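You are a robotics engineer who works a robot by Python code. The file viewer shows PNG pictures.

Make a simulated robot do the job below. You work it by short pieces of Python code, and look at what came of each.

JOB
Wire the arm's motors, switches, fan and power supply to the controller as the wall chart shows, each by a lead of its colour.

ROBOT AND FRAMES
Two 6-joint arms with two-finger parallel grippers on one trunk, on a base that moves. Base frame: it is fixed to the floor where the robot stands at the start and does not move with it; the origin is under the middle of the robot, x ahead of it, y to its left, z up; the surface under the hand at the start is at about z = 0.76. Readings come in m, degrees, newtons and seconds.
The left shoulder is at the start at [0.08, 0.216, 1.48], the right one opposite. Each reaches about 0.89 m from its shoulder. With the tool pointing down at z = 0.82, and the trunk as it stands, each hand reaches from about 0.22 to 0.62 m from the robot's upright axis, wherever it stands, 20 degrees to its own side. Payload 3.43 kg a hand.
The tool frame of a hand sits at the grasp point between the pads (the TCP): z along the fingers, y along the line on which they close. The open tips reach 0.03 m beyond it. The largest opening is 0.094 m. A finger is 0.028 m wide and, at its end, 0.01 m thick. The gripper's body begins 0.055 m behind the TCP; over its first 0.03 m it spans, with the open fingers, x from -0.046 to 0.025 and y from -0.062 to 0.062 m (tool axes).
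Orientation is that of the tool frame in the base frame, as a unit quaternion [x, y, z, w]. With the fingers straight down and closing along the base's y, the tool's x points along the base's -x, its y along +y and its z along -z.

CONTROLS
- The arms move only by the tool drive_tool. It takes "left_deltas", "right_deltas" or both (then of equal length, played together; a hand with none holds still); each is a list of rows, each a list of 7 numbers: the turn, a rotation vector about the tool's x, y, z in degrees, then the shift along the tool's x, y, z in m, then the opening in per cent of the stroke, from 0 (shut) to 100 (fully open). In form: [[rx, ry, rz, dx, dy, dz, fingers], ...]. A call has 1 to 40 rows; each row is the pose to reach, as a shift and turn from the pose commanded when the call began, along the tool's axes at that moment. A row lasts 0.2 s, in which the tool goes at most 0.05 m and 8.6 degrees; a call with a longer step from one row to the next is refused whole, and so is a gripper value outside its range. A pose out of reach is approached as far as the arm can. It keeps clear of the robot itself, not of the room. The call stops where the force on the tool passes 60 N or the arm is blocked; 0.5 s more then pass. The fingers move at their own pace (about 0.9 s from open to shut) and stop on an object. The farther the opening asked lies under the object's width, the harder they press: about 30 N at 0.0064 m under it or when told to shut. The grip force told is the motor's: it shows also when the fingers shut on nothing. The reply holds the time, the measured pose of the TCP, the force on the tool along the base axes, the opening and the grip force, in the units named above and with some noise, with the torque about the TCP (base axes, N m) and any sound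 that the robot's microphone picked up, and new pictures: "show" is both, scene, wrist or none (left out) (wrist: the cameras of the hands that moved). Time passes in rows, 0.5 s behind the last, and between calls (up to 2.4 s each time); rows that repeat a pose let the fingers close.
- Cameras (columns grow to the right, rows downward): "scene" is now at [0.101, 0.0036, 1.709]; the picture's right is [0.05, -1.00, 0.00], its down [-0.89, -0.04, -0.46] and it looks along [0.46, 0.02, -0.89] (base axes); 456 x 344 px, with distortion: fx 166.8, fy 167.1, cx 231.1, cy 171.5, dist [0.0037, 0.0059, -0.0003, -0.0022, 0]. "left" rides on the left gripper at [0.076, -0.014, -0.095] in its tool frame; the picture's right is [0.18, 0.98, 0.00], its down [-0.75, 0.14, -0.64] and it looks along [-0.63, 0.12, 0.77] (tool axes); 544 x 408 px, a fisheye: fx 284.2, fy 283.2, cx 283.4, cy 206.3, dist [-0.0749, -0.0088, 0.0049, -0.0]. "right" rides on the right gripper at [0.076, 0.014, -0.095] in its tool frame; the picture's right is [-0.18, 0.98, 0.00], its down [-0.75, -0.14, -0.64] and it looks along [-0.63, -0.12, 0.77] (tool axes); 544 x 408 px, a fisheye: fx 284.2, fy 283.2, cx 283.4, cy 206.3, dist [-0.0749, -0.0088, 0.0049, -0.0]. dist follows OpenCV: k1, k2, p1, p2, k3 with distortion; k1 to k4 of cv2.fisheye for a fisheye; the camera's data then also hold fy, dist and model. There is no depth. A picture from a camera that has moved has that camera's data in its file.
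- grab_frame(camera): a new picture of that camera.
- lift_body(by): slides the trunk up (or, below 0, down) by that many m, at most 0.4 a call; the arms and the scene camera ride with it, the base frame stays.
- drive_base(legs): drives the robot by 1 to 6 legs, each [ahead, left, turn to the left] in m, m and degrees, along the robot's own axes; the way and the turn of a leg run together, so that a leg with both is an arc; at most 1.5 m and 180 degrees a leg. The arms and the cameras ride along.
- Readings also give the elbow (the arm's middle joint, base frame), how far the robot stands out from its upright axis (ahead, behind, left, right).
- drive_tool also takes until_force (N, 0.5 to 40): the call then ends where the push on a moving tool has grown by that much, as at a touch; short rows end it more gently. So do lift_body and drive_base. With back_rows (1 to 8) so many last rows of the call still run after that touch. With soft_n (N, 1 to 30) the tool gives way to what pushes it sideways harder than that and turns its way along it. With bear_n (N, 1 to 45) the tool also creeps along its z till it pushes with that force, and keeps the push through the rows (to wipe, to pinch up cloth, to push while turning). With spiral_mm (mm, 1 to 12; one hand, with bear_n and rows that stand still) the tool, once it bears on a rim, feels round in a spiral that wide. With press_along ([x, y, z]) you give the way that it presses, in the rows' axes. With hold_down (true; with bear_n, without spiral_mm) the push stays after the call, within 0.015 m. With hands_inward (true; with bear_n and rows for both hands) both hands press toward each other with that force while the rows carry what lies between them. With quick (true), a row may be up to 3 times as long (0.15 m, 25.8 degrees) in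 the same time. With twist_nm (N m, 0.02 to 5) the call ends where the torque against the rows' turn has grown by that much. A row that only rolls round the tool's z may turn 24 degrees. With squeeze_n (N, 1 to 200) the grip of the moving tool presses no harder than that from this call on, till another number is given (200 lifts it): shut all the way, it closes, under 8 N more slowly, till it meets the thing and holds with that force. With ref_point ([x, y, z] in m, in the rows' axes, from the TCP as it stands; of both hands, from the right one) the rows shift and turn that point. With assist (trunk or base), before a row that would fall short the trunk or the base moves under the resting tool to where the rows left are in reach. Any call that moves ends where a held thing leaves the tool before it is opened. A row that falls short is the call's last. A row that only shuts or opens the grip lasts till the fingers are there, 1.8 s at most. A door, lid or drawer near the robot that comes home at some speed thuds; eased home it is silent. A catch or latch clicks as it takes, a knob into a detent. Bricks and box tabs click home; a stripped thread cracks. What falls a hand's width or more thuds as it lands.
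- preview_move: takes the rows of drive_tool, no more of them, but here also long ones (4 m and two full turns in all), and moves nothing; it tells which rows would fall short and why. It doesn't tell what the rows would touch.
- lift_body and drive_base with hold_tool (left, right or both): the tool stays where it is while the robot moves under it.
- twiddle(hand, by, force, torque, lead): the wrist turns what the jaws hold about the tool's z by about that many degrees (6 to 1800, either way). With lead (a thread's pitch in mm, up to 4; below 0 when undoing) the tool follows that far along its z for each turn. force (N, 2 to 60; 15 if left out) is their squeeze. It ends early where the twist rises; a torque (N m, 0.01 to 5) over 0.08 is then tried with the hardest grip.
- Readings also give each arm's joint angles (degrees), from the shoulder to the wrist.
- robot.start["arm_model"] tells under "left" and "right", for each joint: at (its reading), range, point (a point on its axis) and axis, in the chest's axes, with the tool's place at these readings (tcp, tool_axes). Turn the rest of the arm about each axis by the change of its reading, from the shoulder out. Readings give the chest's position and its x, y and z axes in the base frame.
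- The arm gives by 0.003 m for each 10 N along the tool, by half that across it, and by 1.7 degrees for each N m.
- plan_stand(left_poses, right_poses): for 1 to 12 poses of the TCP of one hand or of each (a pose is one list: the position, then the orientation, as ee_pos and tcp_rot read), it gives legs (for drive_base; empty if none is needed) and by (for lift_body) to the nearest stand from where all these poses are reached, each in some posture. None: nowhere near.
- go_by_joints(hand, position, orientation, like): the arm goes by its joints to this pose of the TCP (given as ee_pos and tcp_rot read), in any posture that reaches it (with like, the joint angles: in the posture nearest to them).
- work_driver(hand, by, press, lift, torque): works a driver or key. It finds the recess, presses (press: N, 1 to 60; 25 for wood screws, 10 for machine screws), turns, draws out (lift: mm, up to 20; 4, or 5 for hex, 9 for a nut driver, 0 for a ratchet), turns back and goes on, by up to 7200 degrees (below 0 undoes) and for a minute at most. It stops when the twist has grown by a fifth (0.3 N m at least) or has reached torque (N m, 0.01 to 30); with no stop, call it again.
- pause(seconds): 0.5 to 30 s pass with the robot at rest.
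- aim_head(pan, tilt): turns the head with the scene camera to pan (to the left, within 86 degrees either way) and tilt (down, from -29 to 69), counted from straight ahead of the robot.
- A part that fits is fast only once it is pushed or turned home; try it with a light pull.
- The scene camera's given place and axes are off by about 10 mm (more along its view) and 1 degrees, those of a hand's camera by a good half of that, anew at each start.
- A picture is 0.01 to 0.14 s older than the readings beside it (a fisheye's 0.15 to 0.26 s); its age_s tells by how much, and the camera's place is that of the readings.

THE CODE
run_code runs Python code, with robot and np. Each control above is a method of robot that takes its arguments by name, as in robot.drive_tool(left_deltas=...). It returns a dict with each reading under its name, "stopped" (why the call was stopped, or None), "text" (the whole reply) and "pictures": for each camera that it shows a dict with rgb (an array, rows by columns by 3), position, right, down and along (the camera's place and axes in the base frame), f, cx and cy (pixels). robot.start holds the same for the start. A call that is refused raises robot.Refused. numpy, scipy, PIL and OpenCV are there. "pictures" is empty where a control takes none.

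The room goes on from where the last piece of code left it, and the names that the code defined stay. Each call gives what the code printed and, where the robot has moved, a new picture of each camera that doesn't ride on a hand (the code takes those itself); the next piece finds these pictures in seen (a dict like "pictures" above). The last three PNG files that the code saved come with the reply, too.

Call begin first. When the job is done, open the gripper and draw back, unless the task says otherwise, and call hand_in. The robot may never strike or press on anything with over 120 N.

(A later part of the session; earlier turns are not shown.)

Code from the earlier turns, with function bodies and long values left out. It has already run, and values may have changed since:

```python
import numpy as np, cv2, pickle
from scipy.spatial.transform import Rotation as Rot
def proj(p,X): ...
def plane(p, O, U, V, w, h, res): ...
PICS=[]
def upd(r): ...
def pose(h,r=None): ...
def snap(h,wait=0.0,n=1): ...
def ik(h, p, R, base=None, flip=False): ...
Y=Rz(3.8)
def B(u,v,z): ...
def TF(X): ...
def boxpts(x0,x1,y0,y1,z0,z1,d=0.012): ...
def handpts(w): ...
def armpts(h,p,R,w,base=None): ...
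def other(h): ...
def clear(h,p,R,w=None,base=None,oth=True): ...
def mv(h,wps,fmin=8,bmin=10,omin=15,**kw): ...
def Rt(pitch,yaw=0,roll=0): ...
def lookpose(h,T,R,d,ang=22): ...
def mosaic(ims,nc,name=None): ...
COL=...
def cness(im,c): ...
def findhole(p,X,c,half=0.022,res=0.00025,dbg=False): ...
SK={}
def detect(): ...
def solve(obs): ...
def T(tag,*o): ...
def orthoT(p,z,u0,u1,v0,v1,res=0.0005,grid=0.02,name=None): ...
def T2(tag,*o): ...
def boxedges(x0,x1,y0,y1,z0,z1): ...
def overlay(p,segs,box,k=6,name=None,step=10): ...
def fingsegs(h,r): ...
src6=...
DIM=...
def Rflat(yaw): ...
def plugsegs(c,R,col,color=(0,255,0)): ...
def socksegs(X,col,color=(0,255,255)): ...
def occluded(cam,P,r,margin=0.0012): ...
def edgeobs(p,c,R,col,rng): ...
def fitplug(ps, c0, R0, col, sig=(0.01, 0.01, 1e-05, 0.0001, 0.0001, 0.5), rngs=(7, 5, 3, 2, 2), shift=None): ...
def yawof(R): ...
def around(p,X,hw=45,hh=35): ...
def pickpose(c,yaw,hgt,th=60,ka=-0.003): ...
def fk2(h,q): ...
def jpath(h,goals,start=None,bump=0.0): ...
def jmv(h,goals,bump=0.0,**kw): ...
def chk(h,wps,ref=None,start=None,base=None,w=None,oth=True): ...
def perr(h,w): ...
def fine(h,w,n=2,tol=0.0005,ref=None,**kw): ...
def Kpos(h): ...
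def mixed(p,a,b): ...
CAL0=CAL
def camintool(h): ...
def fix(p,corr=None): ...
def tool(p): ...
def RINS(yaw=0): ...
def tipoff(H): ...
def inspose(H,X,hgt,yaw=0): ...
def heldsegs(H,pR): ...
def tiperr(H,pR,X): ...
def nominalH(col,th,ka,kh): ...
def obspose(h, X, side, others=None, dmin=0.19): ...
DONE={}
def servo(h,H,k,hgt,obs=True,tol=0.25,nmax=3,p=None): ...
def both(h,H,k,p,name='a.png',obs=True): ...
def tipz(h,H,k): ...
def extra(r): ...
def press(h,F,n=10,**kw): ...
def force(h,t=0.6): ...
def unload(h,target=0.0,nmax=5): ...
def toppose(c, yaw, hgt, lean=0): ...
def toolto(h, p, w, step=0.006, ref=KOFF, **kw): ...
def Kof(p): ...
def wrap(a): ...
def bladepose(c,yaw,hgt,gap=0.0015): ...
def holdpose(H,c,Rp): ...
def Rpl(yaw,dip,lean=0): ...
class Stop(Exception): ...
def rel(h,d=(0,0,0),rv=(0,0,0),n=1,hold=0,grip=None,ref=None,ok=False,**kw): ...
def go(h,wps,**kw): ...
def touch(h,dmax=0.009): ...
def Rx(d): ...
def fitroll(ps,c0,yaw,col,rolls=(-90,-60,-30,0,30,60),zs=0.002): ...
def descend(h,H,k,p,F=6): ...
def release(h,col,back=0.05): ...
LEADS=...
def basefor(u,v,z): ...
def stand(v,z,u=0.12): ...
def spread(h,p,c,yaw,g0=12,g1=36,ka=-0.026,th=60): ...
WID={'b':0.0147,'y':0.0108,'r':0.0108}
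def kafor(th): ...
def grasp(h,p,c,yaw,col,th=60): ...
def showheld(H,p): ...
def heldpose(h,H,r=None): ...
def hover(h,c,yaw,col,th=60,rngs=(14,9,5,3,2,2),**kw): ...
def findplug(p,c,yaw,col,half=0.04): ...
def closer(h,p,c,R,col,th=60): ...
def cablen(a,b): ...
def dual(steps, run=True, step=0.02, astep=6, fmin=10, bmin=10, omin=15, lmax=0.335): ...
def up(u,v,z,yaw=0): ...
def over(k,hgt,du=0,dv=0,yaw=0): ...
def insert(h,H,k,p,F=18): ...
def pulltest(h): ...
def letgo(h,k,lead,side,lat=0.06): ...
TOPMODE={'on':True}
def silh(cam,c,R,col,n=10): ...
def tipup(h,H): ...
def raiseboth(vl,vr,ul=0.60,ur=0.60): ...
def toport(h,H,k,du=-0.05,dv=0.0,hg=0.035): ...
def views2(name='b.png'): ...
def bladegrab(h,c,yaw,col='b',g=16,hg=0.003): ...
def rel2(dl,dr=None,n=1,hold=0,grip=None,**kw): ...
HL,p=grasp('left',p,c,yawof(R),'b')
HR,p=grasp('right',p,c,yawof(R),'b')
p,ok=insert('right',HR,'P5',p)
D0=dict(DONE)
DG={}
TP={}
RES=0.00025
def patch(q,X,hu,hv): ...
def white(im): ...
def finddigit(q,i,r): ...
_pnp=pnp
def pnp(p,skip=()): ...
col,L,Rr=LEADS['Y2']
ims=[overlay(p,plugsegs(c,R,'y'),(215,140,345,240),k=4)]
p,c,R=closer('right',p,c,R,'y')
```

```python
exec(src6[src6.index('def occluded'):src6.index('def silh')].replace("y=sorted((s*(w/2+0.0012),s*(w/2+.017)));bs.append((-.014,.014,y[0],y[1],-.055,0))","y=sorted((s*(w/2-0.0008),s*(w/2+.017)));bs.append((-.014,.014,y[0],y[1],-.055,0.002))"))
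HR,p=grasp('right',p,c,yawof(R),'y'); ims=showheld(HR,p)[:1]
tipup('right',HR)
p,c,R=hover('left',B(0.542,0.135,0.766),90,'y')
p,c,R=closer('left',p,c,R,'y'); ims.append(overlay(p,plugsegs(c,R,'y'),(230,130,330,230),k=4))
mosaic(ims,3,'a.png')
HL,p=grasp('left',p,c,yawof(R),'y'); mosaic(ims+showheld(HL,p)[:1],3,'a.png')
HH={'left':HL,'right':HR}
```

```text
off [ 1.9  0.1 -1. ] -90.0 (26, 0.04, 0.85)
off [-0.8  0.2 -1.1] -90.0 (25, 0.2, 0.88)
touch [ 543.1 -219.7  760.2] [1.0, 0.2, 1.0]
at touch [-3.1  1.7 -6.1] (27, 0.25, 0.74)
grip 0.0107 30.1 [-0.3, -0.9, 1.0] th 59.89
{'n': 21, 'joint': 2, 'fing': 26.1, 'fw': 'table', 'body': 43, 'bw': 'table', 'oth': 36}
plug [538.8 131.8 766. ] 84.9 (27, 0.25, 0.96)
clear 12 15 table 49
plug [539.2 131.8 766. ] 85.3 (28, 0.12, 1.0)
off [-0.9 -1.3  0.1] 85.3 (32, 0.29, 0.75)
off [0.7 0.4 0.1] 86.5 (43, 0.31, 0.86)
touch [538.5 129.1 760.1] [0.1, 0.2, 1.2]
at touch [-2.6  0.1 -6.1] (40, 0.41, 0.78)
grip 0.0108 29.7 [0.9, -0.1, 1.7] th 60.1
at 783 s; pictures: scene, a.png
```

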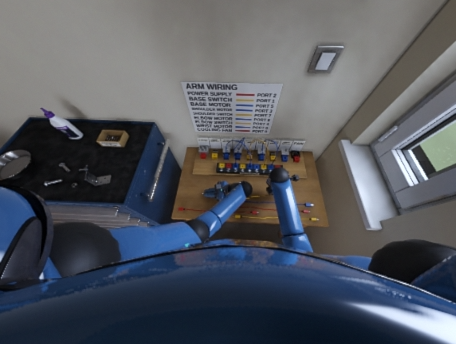

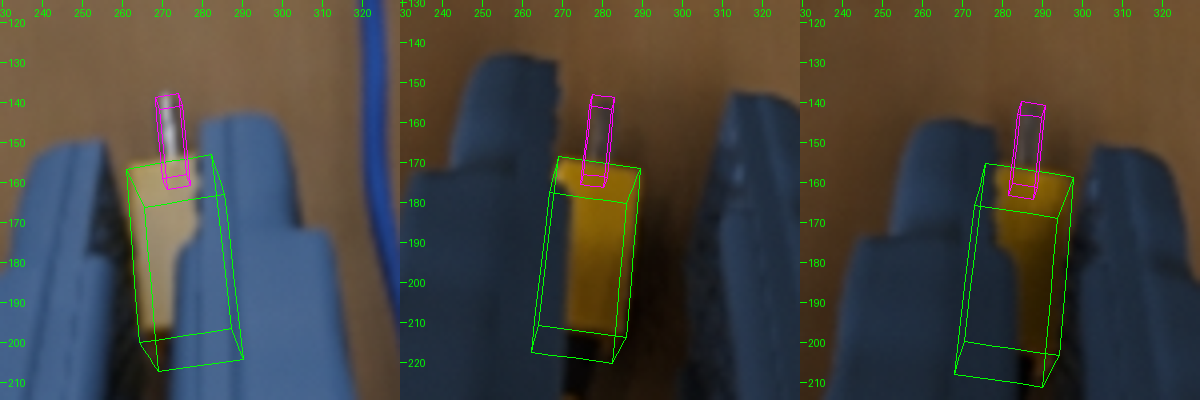

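```python
def inspose(H,X,hgt,yaw=None):
    R=RINS(H.get('yaw',0) if yaw is None else yaw)@H['R'].T
    return np.array(X)+[0,0,hgt]-R@tipoff(H),R
def tiperr(H,pR,X):
    Rp=pR[1]@H['R'];return (TF(pR[0]+pR[1]@tipoff(H)-X)*1000).round(2),np.degrees(TF(Rot.from_matrix(Rp@RINS(H.get('yaw',0)).T).as_rotvec())).round(1)
raiseboth(0.02,-0.21,0.59,0.59)
stand(-0.10,1.37)
HR['yaw']=60
print(clear('right',*inspose(HR,SK['D7'],-0.014)))
dual([{'left':up(0.61,-0.11,0.87),'right':up(0.67,-0.32,0.875,30)},{'left':up(0.625,-0.11,0.87),'right':over('D7',0.045,du=-0.01,dv=-0.04,yaw=60)},{'right':over('D7',0.018,yaw=60)}],fmin=8,bmin=8)
p=servo('right',HR,'D7',0.004,nmax=2,tol=0.6)
both('right',HR,'D7',p,obs=False); views2()
```

```text
dual 26 L0 0.334 {'joint': 7.354, 'fing': 0.023, 'body': 0.044, 'oth': 0.047, 'L': 0.322} Lend 0.260
w 0.0108 0.0107 [0.2, 1.6, 0.0] [-0.5, 0.5, -1.0]
stand [ 0.119 -0.103  0.   ] 3.6 1.3699 [0.477, 0.403, 0.378, 0.378]
(np.float64(41.75799513342608), (np.float64(0.002226370396160249), 'dsock'), (np.float64(0.034134141642906846), 'wall'), np.float64(0.18564482272160313))
dual 14 L0 0.260 {'joint': 28.552, 'fing': 0.022, 'body': 0.034, 'oth': 0.101, 'L': 0.256} Lend 0.234
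w 0.0108 0.0107 [0.6, 0.5, -1.1] [-0.5, 0.3, 0.6]
err [ 1.42 -1.48 16.65] [ 0.  -0.2 -0.2] (['n6', 'n7', 'n8', 'n9', 'D7', 'D8', 'P9'], 0.1, array([-0.,  1.,  1.]))
err [ 0.43 -0.1   4.33] [ 0.  -0.1 -0.2] (['n7', 'n8', 'n9', 'D7', 'D8', 'P9'], 0.09, array([-1.3, -0.5,  0.3]))
at 797 s; pictures: scene, a.png, b.png
```

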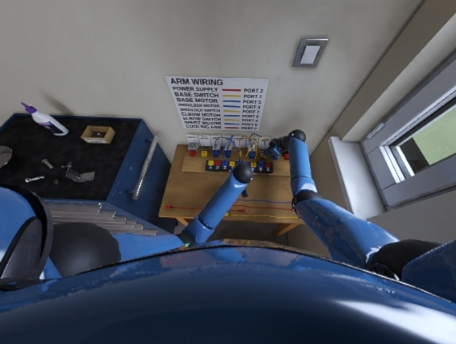

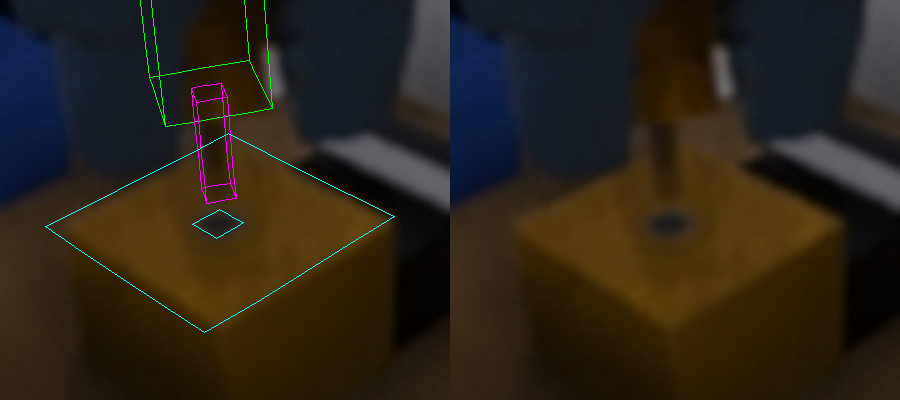

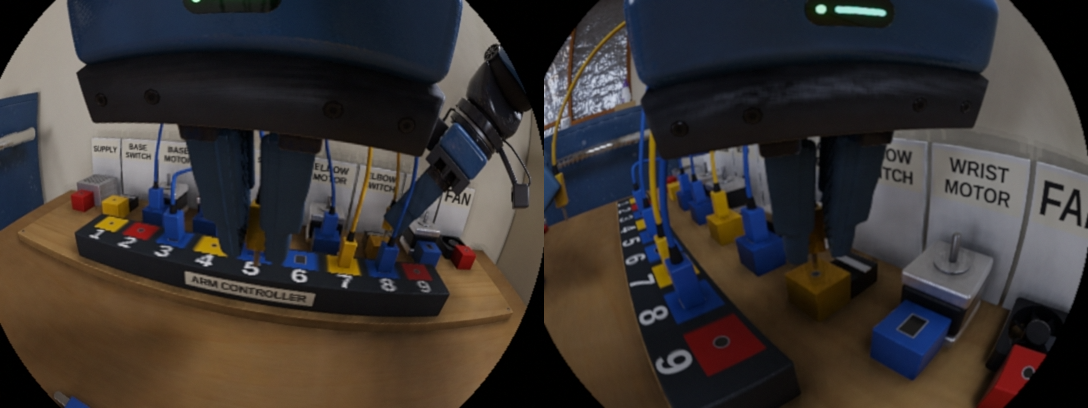

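```python
def letgo(h,k,lead,side,lat=0.06):
    if not pulltest(h): raise Stop('not latched')
    release(h,COL[k],0.045); DONE[k]=lead
    x=TF(pose(h)[1][:,0]);x[2]=0;x/=np.linalg.norm(x)
    rel(h,x*0.04+[0,0,0.015],n=4,until_force=7); rel(h,(-0.05,side*lat,0.0),n=5,until_force=7)
p,ok=insert('right',HR,'D7',p,F=16); print(ok)
if not ok: both('right',HR,'D7',p,obs=False); raise Stop('check')
letgo('right','D7','Y2',-1,lat=0.02)
jmv('right',[(B(0.60,-0.32,0.90),Rt(35,30))],grip=100)
p=toport('left',HL,'P4')
both('left',HL,'P4',p,obs=False); views2()
```

```text
after descent [ 0.24  0.05 -7.62] [-0.2 -0.3 -0.4] [ 1.8 -3.5  1.3] True 4
press 16 [-0.2, -5.8, 15.4] [0.07, -0.07, -0.04] 0.0107 ['heard: snap']
seated? True [  0.29  -0.05 -13.22] [ 0.2 -0.8 -0.4] [-2.  -5.5 14.9] []
True
pull held [15.9, 9.1, 5.2, 3.7, -1.0, -2.3] 0.2
{'n': 5, 'joint': 33, 'fing': 32.0, 'fw': 'ctrl', 'body': 106, 'bw': 'ctrl', 'oth': 115}
err [-0.8  -0.52 16.16] [-0.2 -0.  -0.2] (['n1', 'n2', 'n3', 'n4', 'n5', 'n6', 'n7', 'n8', 'n9', 'P1', 'P2', 'P4', 'P6'], 0.11, array([0.1, 0.8, 0.8]))
err [-0.29 -0.52  3.56] [-0.2 -0.  -0.2] (['n1', 'n2', 'n3', 'n4', 'n5', 'n6', 'n7', 'n8', 'n9', 'P2', 'P6'], 0.09, array([ 0.1, -0.1,  0.1]))
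at 824 s; pictures: scene, a.png, b.png
```

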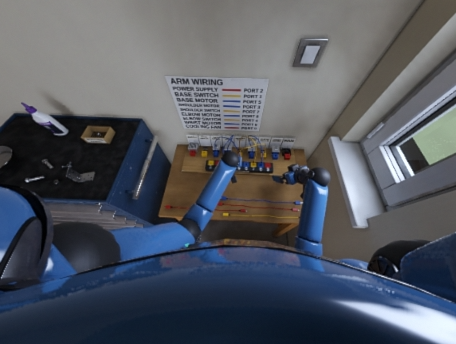

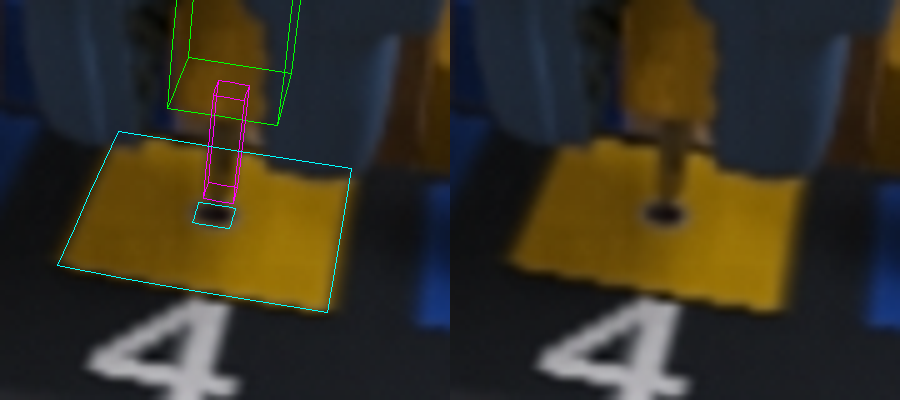

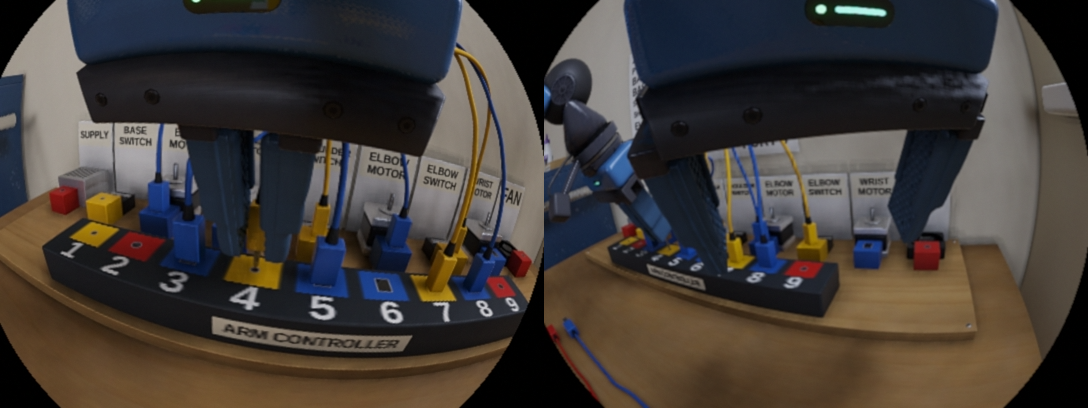

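```python
p,ok=insert('left',HL,'P4',p,F=16); print(ok)
if not ok: both('left',HL,'P4',p,obs=False); raise Stop('check')
letgo('left','P4','Y2',1)
jmv('right',[(B(0.54,-0.26,0.92),Rt(50,0))],grip=100); jmv('left',[(B(0.54,0.0,0.92),Rt(50,-10))],grip=100)
upd(robot.pause(seconds=0.5)); views2()
col,L,Rr=LEADS['B4']
for bv in (-0.17,-0.19,-0.21):
  for bu in (0.12,0.09):
    for z in (1.37,1.40):
        b=basefor(bu,bv,z)
        print(bv,bu,z,[round(ik(h,*pickpose(B(*q,0),y,hg),b)[1]) for h,q,y in (('left',(L[0],L[1]-0.027),85),('right',Rr,-90)) for hg in (0.0,0.055)],(TF(ik('right',*pickpose(B(*Rr,0),-90,0),b)[2])).round(2))
```

```text
after descent [ 0.05 -0.24 -7.54] [-0.1  0.2 -0.1] [-3.1 -0.5  1.3] True 10
press 16 [-5.4, 2.5, 16.4] [0.15, -0.09, 0.03] 0.0108 ['heard: snap']
seated? True [  0.2   -0.32 -13.09] [-0.  -0.8  0. ] [-6.7  2.9 16.2] []
True
pull held [17.0, 10.9, 5.5, 2.0, 0.7, -2.1] 0.6
-0.17 0.12 1.37 [4, -4, 9, 3] [ 0.25 -0.36  1.01]
-0.17 0.12 1.4 [10, 0, 13, 6] [ 0.26 -0.35  1.04]
-0.17 0.09 1.37 [8, -1, 11, 5] [ 0.25 -0.35  1.02]
-0.17 0.09 1.4 [16, 3, 16, 8] [ 0.26 -0.34  1.05]
-0.19 0.12 1.37 [5, -3, 7, 1] [ 0.26 -0.37  1.01]
-0.19 0.12 1.4 [10, 1, 12, 4] [ 0.27 -0.36  1.05]
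-0.19 0.09 1.37 [8, 0, 10, 3] [ 0.25 -0.36  1.02]
-0.19 0.09 1.4 [14, 4, 14, 7] [ 0.27 -0.35  1.05]
-0.21 0.12 1.37 [5, -2, 6, -1] [ 0.27 -0.38  1.01]
-0.21 0.12 1.4 [10, 2, 10, 2] [ 0.28 -0.37  1.05]
-0.21 0.09 1.37 [9, 1, 8, 1] [ 0.26 -0.37  1.02]
-0.21 0.09 1.4 [14, 5, 13, 5] [ 0.28 -0.36  1.06]
at 849 s; pictures: scene, b.png
```

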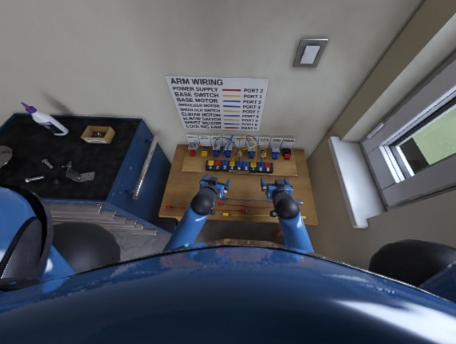

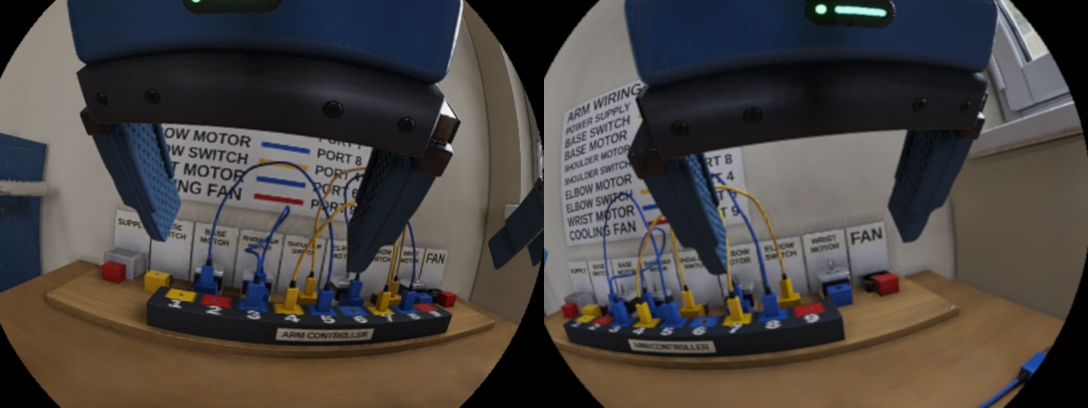

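```python
jmv('right',[(B(0.56,-0.28,0.88),Rt(15,0))]); jmv('left',[(B(0.56,0.08,0.88),Rt(12,0))])
stand(-0.18,1.41,u=0.085)
p,c,R=hover('right',B(*Rr,0.766),-90,'b'); ims=[overlay(p,plugsegs(c,R,'b'),(215,140,345,240),k=4)]
p,c,R=closer('right',p,c,R,'b'); ims.append(overlay(p,plugsegs(c,R,'b'),(230,130,330,230),k=4)); mosaic(ims,3,'a.png')
HR,p=grasp('right',p,c,yawof(R),'b'); ims=ims[1:]+showheld(HR,p)[:1]
tipup('right',HR)
p,c,R=hover('left',B(0.513,-0.056,0.766),87,'b')
p,c,R=closer('left',p,c,R,'b'); ims.append(overlay(p,plugsegs(c,R,'b'),(230,130,330,230),k=4)); mosaic(ims,3,'a.png');
```

```text
stand [ 0.087 -0.175  0.   ] 4.0 1.4095 [0.475, 0.388, 0.361, 0.36]
{'n': 21, 'joint': 9, 'fing': 28.0, 'fw': 'table', 'body': 43, 'bw': 'table', 'oth': 112}
plug [ 507.2 -410.4  766. ] -91.0 (34, 0.21, 0.94)
clear 16 15 table 113
plug [ 507.3 -411.4  766. ] -90.8 (38, 0.21, 0.89)
off [ 0.5  1.3 -2.4] -90.7 (44, 0.23, 0.93)
off [ 0.7  0.4 -2.9] -90.7 (42, 0.23, 0.9)
touch [ 507.4 -407.5  759.4] [0.0, -0.1, 0.6]
at touch [-2.6 -0.2 -6.1] (45, 0.23, 0.96)
grip 0.015 29.8 [1.3, -0.4, 1.3] th 60.12
{'n': 21, 'joint': 5, 'fing': 28.0, 'fw': 'table', 'body': 43, 'bw': 'table', 'oth': 31}
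plug [510.1 -53.7 766. ] 81.8 (36, 0.0, 0.97)
clear 17 15 table 51
plug [510.2 -53.8 766. ] 82.6 (58, 0.2, 0.81)
at 883 s; pictures: scene, a.png
```

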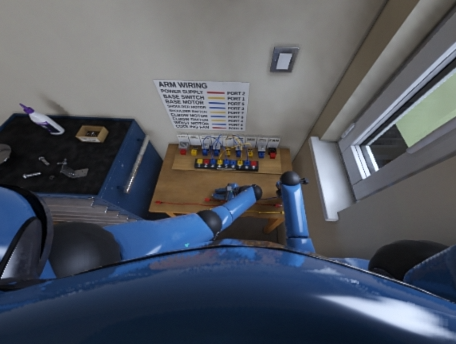

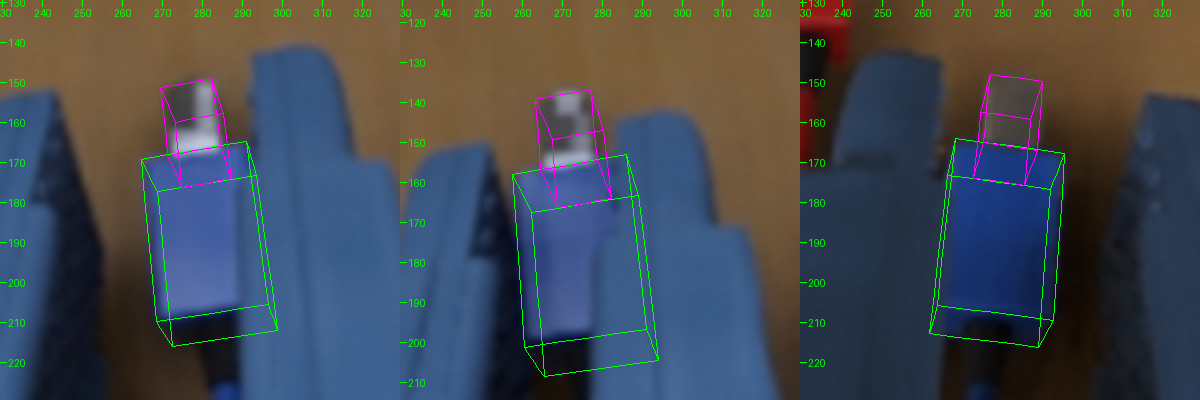

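```python
HL,p=grasp('left',p,c,yawof(R),'b'); ims=showheld(HL,p)[:1]; mosaic(ims,1,'c.png')
HH={'left':HL,'right':HR}
raiseboth(-0.12,-0.35,0.57,0.57)
stand(-0.15,1.38,u=0.12)
dual([{'left':up(0.625,-0.14,0.87),'right':over('D8',0.05,du=-0.05,dv=-0.015)},{'right':over('D8',0.018)}])
p=servo('right',HR,'D8',0.004,nmax=2,tol=0.6)
both('right',HR,'D8',p,obs=False); views2()
```

```text
off [ 0.3  0.8 -1.2] 82.5 (51, 0.22, 0.96)
touch [508.9 -56.1 760. ] [0.8, 0.0, 2.0]
at touch [-2.4  1.  -6.1] (63, 0.23, 0.75)
grip 0.0148 29.5 [0.3, -1.0, 1.2] th 60.15
dual 26 L0 0.335 {'joint': 8.654, 'fing': 0.022, 'body': 0.023, 'oth': 0.049, 'L': 0.322} Lend 0.260
w 0.0148 0.015 [0.7, -0.6, -0.2] [0.5, -0.5, 0.4]
stand [ 0.119 -0.151  0.   ] 3.6 1.3803 [0.491, 0.407, 0.375, 0.375]
dual 11 L0 0.261 {'joint': 34.583, 'fing': 0.031, 'body': 0.092, 'oth': 0.064, 'L': 0.261} Lend 0.261
w 0.0148 0.015 [0.3, 0.1, -0.3] [0.3, -0.2, 0.1]
err [-1.58  1.64 16.56] [-0.3  0.2 -0.1] (['P9', 'D9'], 0.06, array([-0.4,  0. ,  0.5]))
err [ 0.6  -1.91  4.05] [-0.2  0.3 -0.1] (['P9', 'D9'], 0.06, array([-0. , -0.1, -0.2]))
err [ 1.82 -0.82  3.79] [-0.2  0.3 -0.1] (['P9', 'D9'], 0.05, array([0.2, 0.2, 0.2]))
at 905 s; pictures: scene, c.png, a.png, b.png
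```

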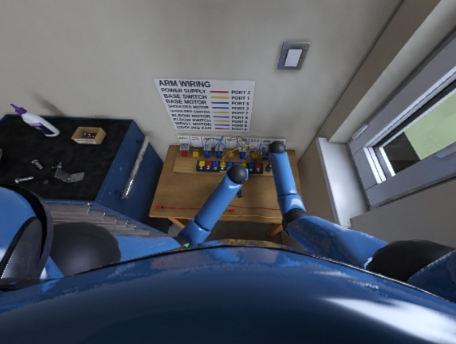

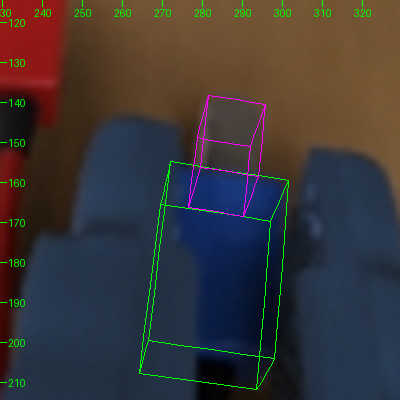

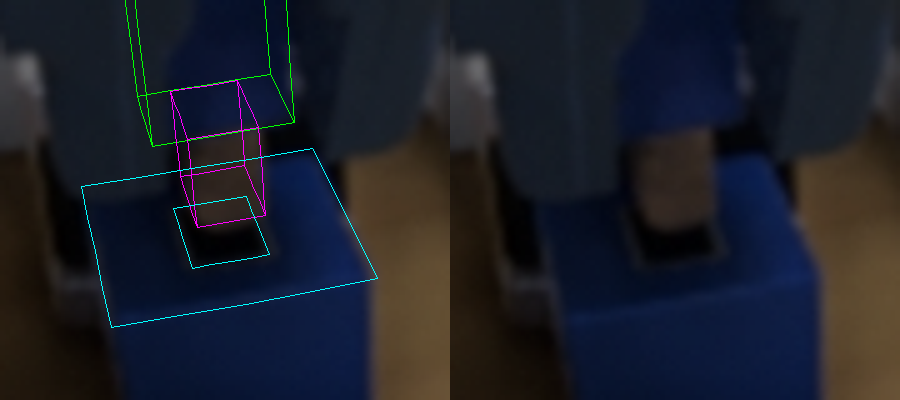

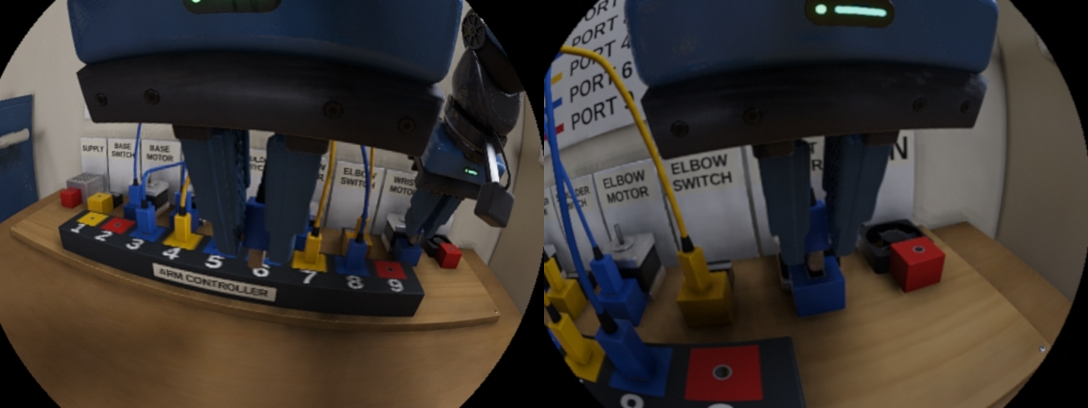

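```python
def servo(h,H,k,hgt,tol=0.6,nmax=3,p=None):
    for i in range(nmax+1):
        if p is None: p=snap(h,0.5,n=2)
        info=pnp(p); e,a=tiperr(H,tool(p),SK[k]); print('err',e,a,len(info) and len(info[0]))
        if (max(abs(e[0]),abs(e[1]))<tol and abs(e[2]-hgt*1000)<1.6 and np.abs(a).max()<0.7) or i==nmax: break
        d=-(e/1000-[0,0,hgt]); d[:2]*=0.7; n=max(1,int(np.ceil(np.linalg.norm(d)/0.008)))
        kw={'until_force':5} if d[2]<-0.003 else {}
        r=rel(h,d,rv=-a if np.abs(a).max()>0.4 else (0,0,0),n=n,ref=tipoff(H),**kw); p=None
    return p
def toport(h,H,k,du=-0.05,dv=0.0,hg=0.035):
    wp=[inspose(H,SK[k]+B(du,dv,0),hg+0.01),inspose(H,SK[k]+B(-0.004,0,0),hg-0.008),inspose(H,SK[k],0.016)]; print(chk(h,wp))
    mv(h,wp,step=0.012)
    return servo(h,H,k,0.004,nmax=3,tol=0.7)
p=servo('right',HR,'D8',0.004,nmax=2,tol=0.7,p=p)
p,ok=insert('right',HR,'D8',p); print(ok)
if not ok: both('right',HR,'D8',p,obs=False); raise Stop('check')
letgo('right','D8','B4',-1,lat=0.04)
jmv('right',[(B(0.60,-0.36,0.89),Rt(30,20))],grip=100)
p=toport('left',HL,'P6')
both('left',HL,'P6',p,obs=False); views2()
```

```text
err [ 1.82 -0.82  3.79] [-0.2  0.3 -0.1] 2
err [0.73 0.09 4.14] [-0.2  0.3 -0. ] 2
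err [-0.47 -0.1   3.6 ] [-0.2  0.3 -0.1] 2
after descent [ 0.63 -0.12 -7.29] [-0.4 -0.  -0.1] [2.8 0.2 1.4] True 2
press 18 [-1.7, -1.6, 18.2] [-0.03, -0.27, -0.04] 0.015 ['heard: snap']
seated? True [  0.82  -0.07 -12.93] [-0.3 -1.  -0.2] [-2.3 -1.5 17.9] []
True
pull held [17.7, 10.8, 5.8, 4.3, 4.2, -1.3, -4.4] 0.1
{'n': 4, 'joint': 36, 'fing': 29.9, 'fw': 'ctrl', 'body': 104, 'bw': 'ctrl', 'oth': 95}
err [ 0.48  0.61 17.32] [0.  0.1 0.1] 10
err [ 0.42 -0.85  3.16] [0.  0.1 0.1] 9
err [ 0.61 -0.87  4.78] [0.  0.1 0.1] 9
err [-0.03 -0.3   3.84] [0.  0.1 0.1] 9
at 938 s; pictures: scene, a.png, b.png
```

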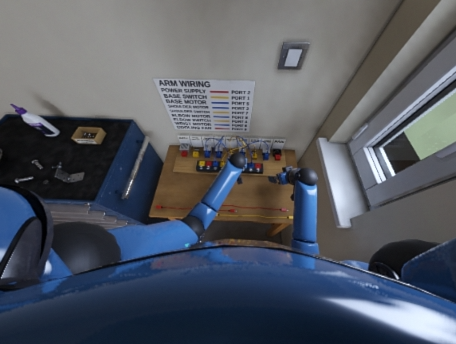

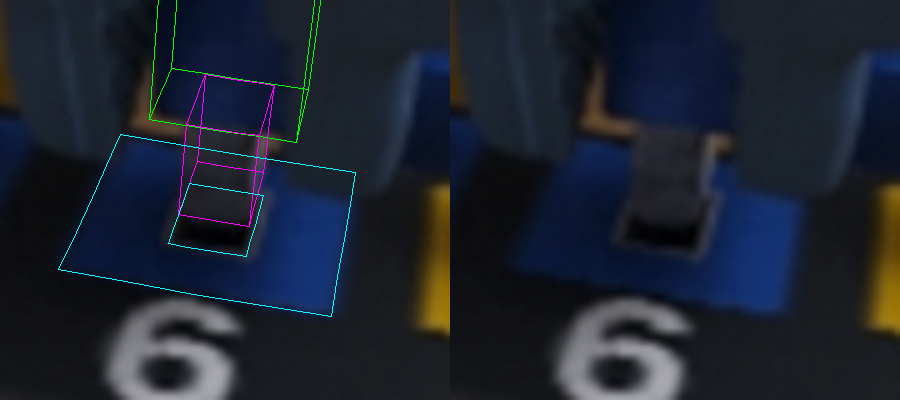

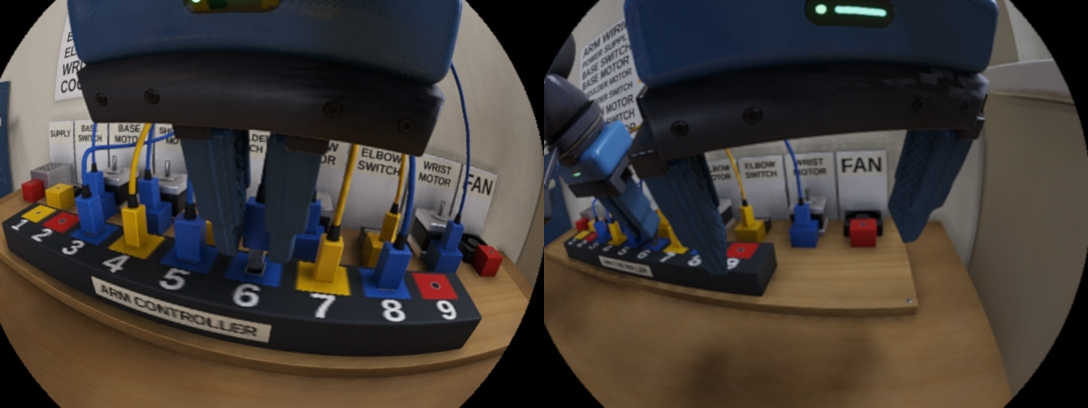

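```python
p,ok=insert('left',HL,'P6',p); print(ok)
if not ok: both('left',HL,'P6',p,obs=False); raise Stop('check')
letgo('left','P6','B4',1)
jmv('right',[(B(0.54,-0.30,0.92),Rt(50,0))],grip=100); jmv('left',[(B(0.54,-0.04,0.92),Rt(50,-10))],grip=100)
upd(robot.pause(seconds=0.5)); views2()
jmv('right',[(B(0.55,-0.32,0.88),Rt(15,0))]); jmv('left',[(B(0.55,0.02,0.88),Rt(12,0))])
stand(-0.18,1.41,u=0.04)
col,L,Rr=LEADS['R1']
jmv('left',[lookpose('left',B(*L,0.766),Rt(25,0),0.17)]); q1=snap('left',0.6,n=2)
jmv('left',[lookpose('left',B(*L,0.766),Rt(15,-70),0.17)]); q2=snap('left',0.6,n=2)
TOPMODE['on']=False
c,R,e=fitplug([q1,q2],B(*L,0.766),Rflat(90),'r',sig=(0.01,0.01,0.002,1e-4,1e-4,0.5)); print(TF(c)*1000,yawof(R),e)
TOPMODE['on']=True
mosaic([overlay(q,s,around(q,c,45,35),k=6) for q in (q1,q2) for s in (plugsegs(c,R,'r'),[])],2,'a.png');
```

```text
after descent [-0.07 -0.19 -6.56] [-0.4 -0.  -0.1] [-0.4 -3.   0.1] True 7
press 18 [-1.5, 1.0, 18.9] [0.05, -0.29, 0.08] 0.0148 ['heard: snap']
seated? True [  0.24  -0.22 -12.21] [-0. -1. -0.] [-1.   0.5 18.4] []
True
pull held [18.0, 10.8, 7.0, 3.7, -0.2, -0.6, -2.1] 1.0
stand [ 0.037 -0.182  0.   ] 3.9 1.41 [0.464, 0.403, 0.356, 0.357]
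[481.533  -7.136 767.121] 89.09032977756874 (122, 0.25, 0.84)
at 976 s; pictures: scene, b.png, a.png
```

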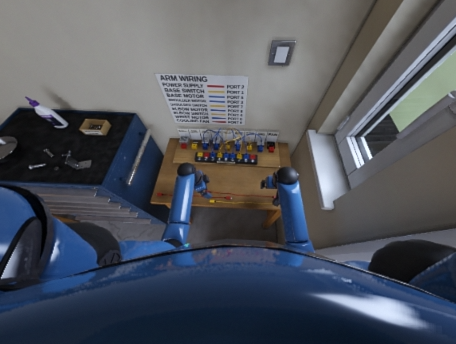

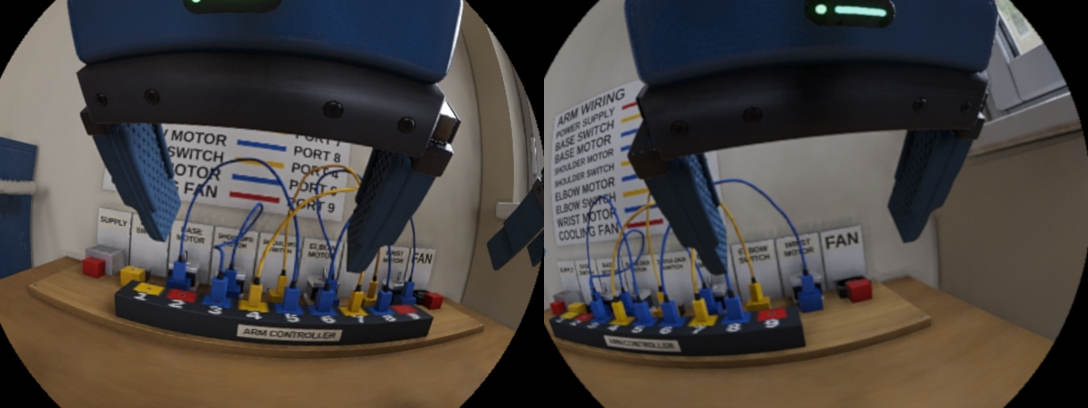

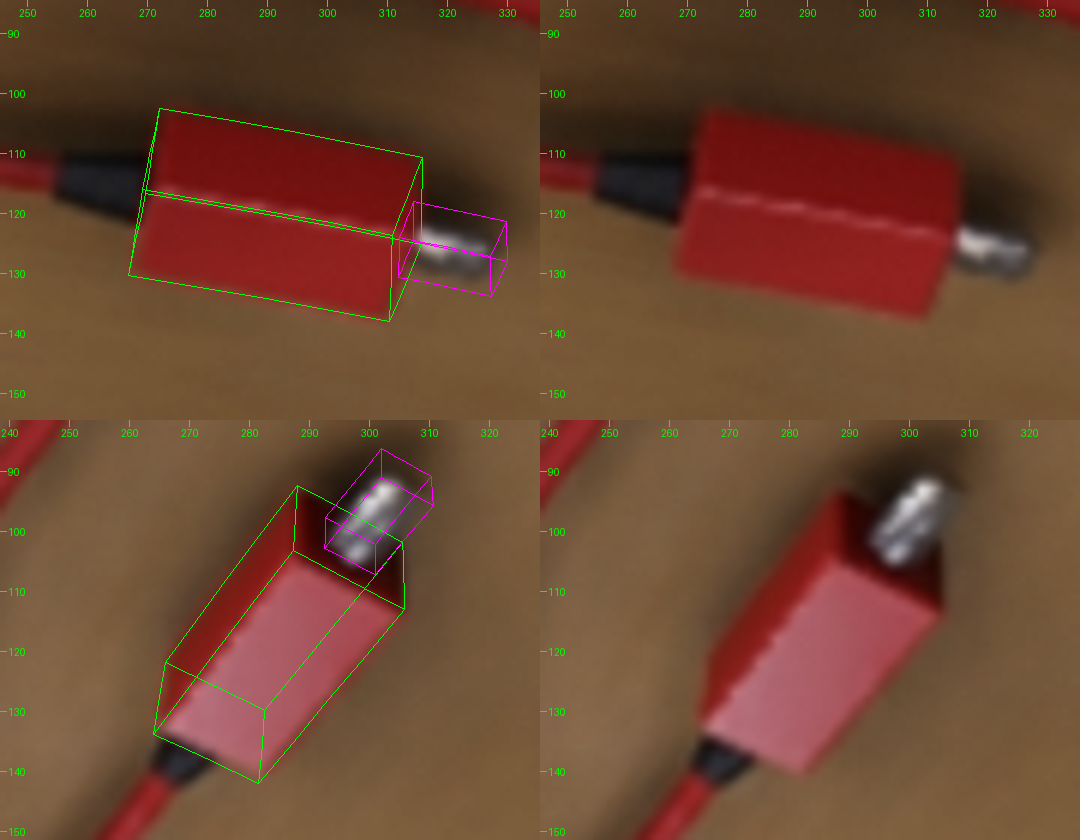

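```python
jmv('left',[(B(0.50,0.02,0.87),Rt(12,0))])
p,c,R=hover('right',B(*Rr,0.766),-90,'r'); ims=[overlay(p,plugsegs(c,R,'r'),(215,140,345,240),k=4)]
p,c,R=closer('right',p,c,R,'r'); ims.append(overlay(p,plugsegs(c,R,'r'),(230,130,330,230),k=4)); mosaic(ims,3,'a.png')
HR,p=grasp('right',p,c,yawof(R),'r'); ims=ims[1:]+showheld(HR,p)[:1]
tipup('right',HR)
p,c,R=hover('left',B(0.48,-0.035,0.766),87,'r')
p,c,R=closer('left',p,c,R,'r'); ims.append(overlay(p,plugsegs(c,R,'r'),(230,130,330,230),k=4)); mosaic(ims,3,'a.png');
```

```text
{'n': 21, 'joint': 8, 'fing': 28.0, 'fw': 'table', 'body': 43, 'bw': 'table', 'oth': 111}
plug [ 471.1 -392.5  766. ] -92.1 (23, 0.21, 0.83)
clear 16 15 table 109
plug [ 472. -393.  766.] -92.2 (25, 0.19, 0.88)
off [ 0.9 -1.1 -2.2] -92.2 (29, 0.24, 0.72)
off [ 0.8  0.1 -2.4] -92.3 (29, 0.15, 0.72)
touch [ 473.3 -388.8  759.3] [-1.0, -0.9, 1.5]
at touch [-3.9  1.  -6.1] (27, 0.23, 0.81)
grip 0.012 30.1 [-0.4, -0.1, 0.9] th 60.47
{'n': 21, 'joint': 7, 'fing': 19.7, 'fw': 'table', 'body': 43, 'bw': 'table', 'oth': 36}
plug [479.9 -37.2 766. ] 83.1 (26, 0.05, 1.0)
clear 19 15 table 48
plug [478.7 -37.9 766. ] 86.3 (44, 0.5, 0.66)
at 1005 s; pictures: scene, a.png
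```

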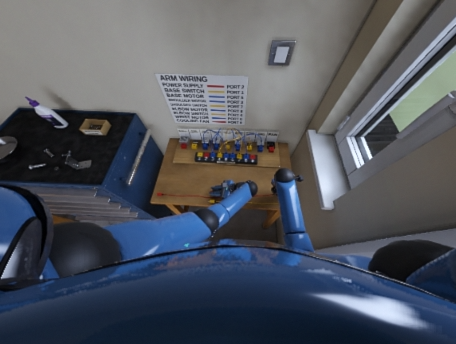

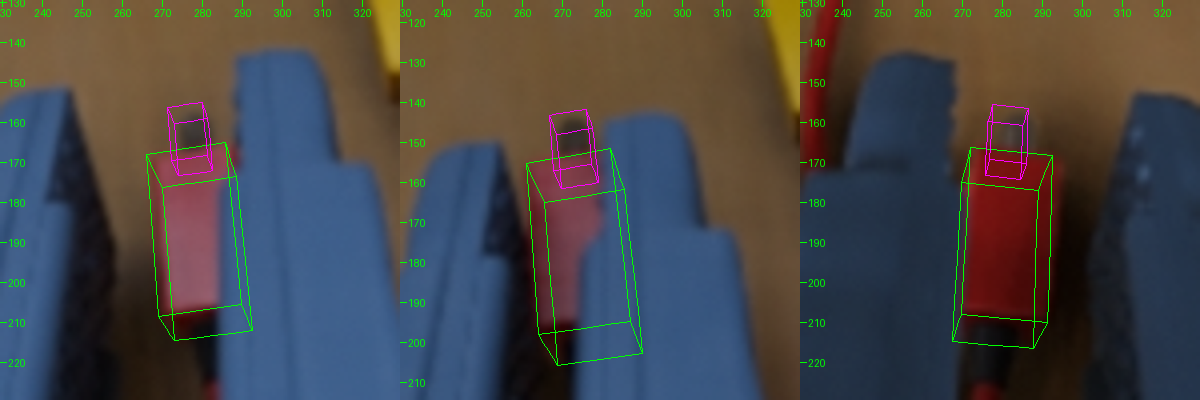

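```python
DIM['r']=(0.026,0.013,0.013,0.0095,0.0055,0.0055);WID['r']=0.0119
HR['c']=HR['c']+0.0005*HR['R'][:,2]
_nomH=nominalH
def nominalH(col,th,ka,kh): return _nomH(col,th,ka,kh-(DIM[col][2]/2-0.006))
c[2]=0.7665
c,R,e=fitplug([p],c,Rflat(83),'r',rngs=(4,3,2,2)); print(TF(c)*1000,yawof(R),e); ims=[overlay(p,plugsegs(c,R,'r'),(230,130,330,230),k=4)]
HL,p=grasp('left',p,c,yawof(R),'r'); ims+=showheld(HL,p); mosaic(ims,3,'c.png')
HH={'left':HL,'right':HR}
raiseboth(-0.11,-0.34,0.52,0.52)
stand(-0.16,1.38,u=0.12)
dual([{'left':up(0.625,-0.21,0.87),'right':over('D9',0.05,du=-0.05,dv=-0.01)},{'right':over('D9',0.018)}])
p=servo('right',HR,'D9',0.004,nmax=3,tol=0.6)
both('right',HR,'D9',p,obs=False); views2()
```

```text
[479.    -38.213 766.5  ] 84.59706203177404 (44, 0.26, 0.89)
off [0.  0.8 0.3] 84.4 (38, 0.28, 0.71)
touch [477.7 -40.4 759.9] [-0.3, 0.0, 1.0]
at touch [-3.2  0.1 -6.1] (42, 0.26, 0.74)
grip 0.0118 29.7 [0.7, 0.0, 0.3] th 60.37
dual 26 L0 0.336 {'joint': 10.805, 'fing': 0.023, 'body': 0.037, 'oth': 0.044, 'L': 0.324} Lend 0.260
w 0.0118 0.0119 [-0.7, -0.1, -0.6] [0.0, 1.1, -1.0]
stand [ 0.125 -0.158  0.   ] 3.9 1.3809 [0.486, 0.409, 0.372, 0.372]
dual 12 L0 0.259 {'joint': 33.025, 'fing': 0.031, 'body': 0.073, 'oth': 0.057, 'L': 0.262} Lend 0.262
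w 0.0118 0.0119 [-0.1, 0.6, 0.8] [0.1, 0.0, -0.7]
err [-1.08  0.91 18.56] [-0.2 -0.  -0.1] 1
err [ 0.09 -0.36  3.02] [-0.2 -0.1 -0.1] 1
at 1026 s; pictures: scene, c.png, a.png, b.png
```

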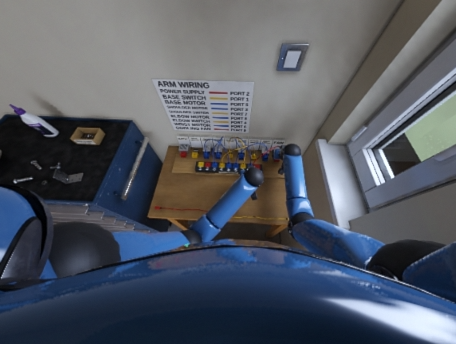

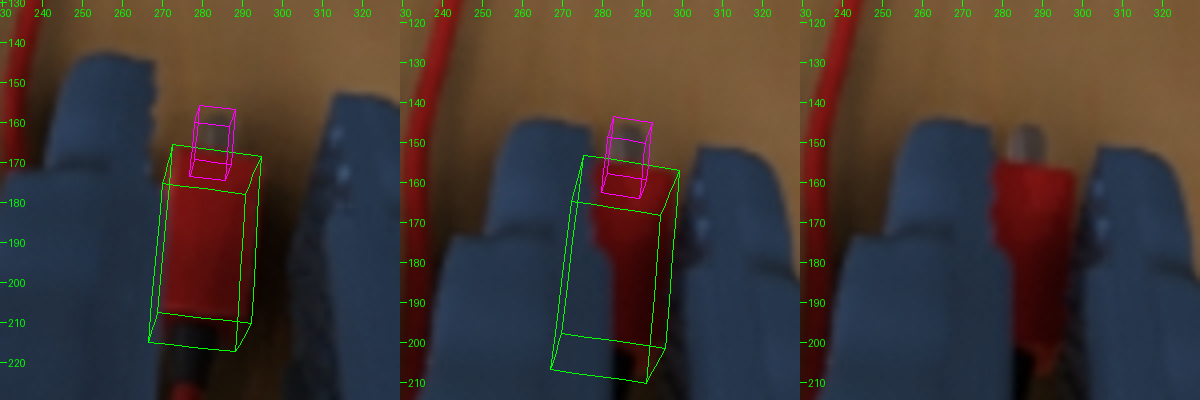

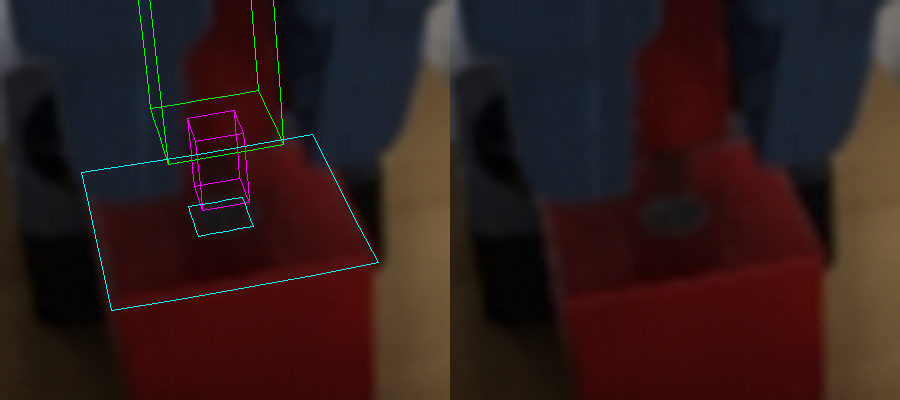

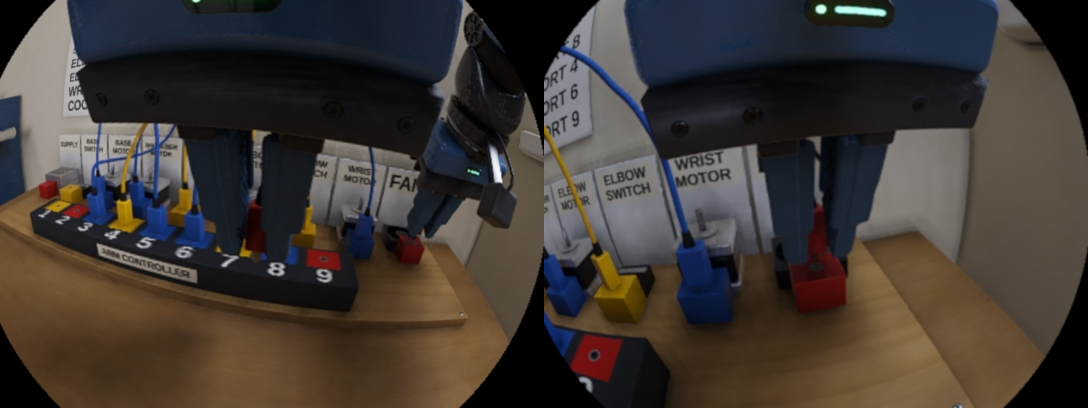

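```python
p,ok=insert('right',HR,'D9',p,F=16); print(ok)
if not ok: both('right',HR,'D9',p,obs=False); raise Stop('check')
letgo('right','D9','R1',-1,lat=0.03)
jmv('right',[(B(0.56,-0.43,0.86),Rt(15,0))],grip=60)
p=toport('left',HL,'P9')
both('left',HL,'P9',p,obs=False); views2()
```

```text
after descent [ 0.66 -0.52 -4.43] [-0.1 -0.1 -0.1] [ 0.2 -0.4  0. ] True 1
press 16 [-3.9, -1.3, 16.0] [-0.04, -0.23, -0.02] 0.0119 ['heard: snap']
seated? True [ 0.87 -0.34 -9.83] [-0.3 -1.1 -0.1] [-4.2 -0.5 15.4] []
True
pull held [15.8, 10.2, 4.5, 3.4, 0.9, -0.8, -4.7] 0.5
{'n': 5, 'joint': 35, 'fing': 28.3, 'fw': 'ctrl', 'body': 102, 'bw': 'ctrl', 'oth': 42}
err [-2.04  0.14 16.54] [-0.1  0.2  0. ] 6
err [-1.66  0.02  3.9 ] [-0.2  0.2  0. ] 5
err [-0.34  0.07  3.48] [-0.2  0.2  0.1] 5
at 1054 s; pictures: scene, a.png, b.png
```

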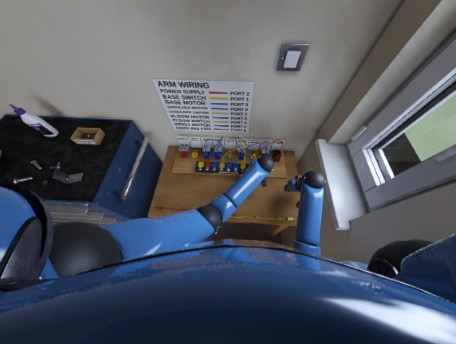

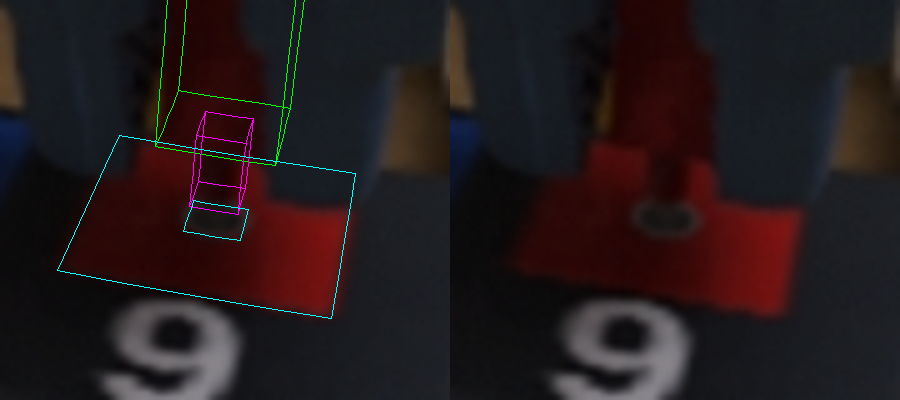

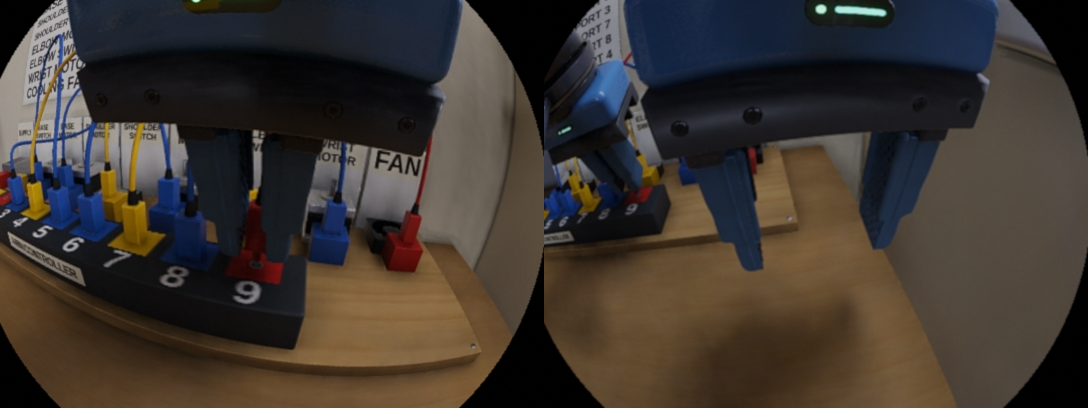

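```python
p,ok=insert('left',HL,'P9',p,F=16); print(ok)
if not ok: both('left',HL,'P9',p,obs=False); raise Stop('check')
letgo('left','P9','R1',1)
jmv('left',[(B(0.56,-0.02,0.88),Rt(15,0))]); jmv('right',[(B(0.56,-0.38,0.88),Rt(15,0))],grip=100)
upd(robot.pause(seconds=0.5)); views2()
stand(-0.19,1.41,u=0.0)
col,L,Rr=LEADS['Y3']
print([round(ik(h,*pickpose(B(*q,0),y,hg))[1]) for h,q,y in (('left',L,90),('right',(Rr[0],Rr[1]+0.027),-90)) for hg in (0.0,0.055)])
p,c,R=hover('left',B(*L,0.766),90,'y'); overlay(p,plugsegs(c,R,'y'),(170,110,400,290),k=4,name='a.png');
```

```text
after descent [ 0.21 -0.2  -3.58] [ 0.2  0.3 -0. ] [-3.7  0.   0.1] True 4
press 16 [-8.0, 3.2, 15.3] [0.1, -0.06, 0.08] 0.0118 ['heard: snap']
seated? True [ 0.58 -0.12 -9.13] [ 0.3 -0.5  0.2] [-7.4  2.8 15.6] []
True
pull held [15.9, 8.8, 4.3, 2.1, 2.5, -1.8, -5.1] 0.9
stand [ 0.002 -0.196  0.   ] 3.7 1.4079 [0.466, 0.411, 0.348, 0.351]
[19, 5, 17, 8]
{'n': 21, 'joint': 5, 'fing': 28.0, 'fw': 'table', 'body': 43, 'bw': 'table', 'oth': 62}
plug [428.5 -40.5 766. ] 90.5 (23, 0.02, 0.96)
at 1090 s; pictures: scene, b.png, a.png
```

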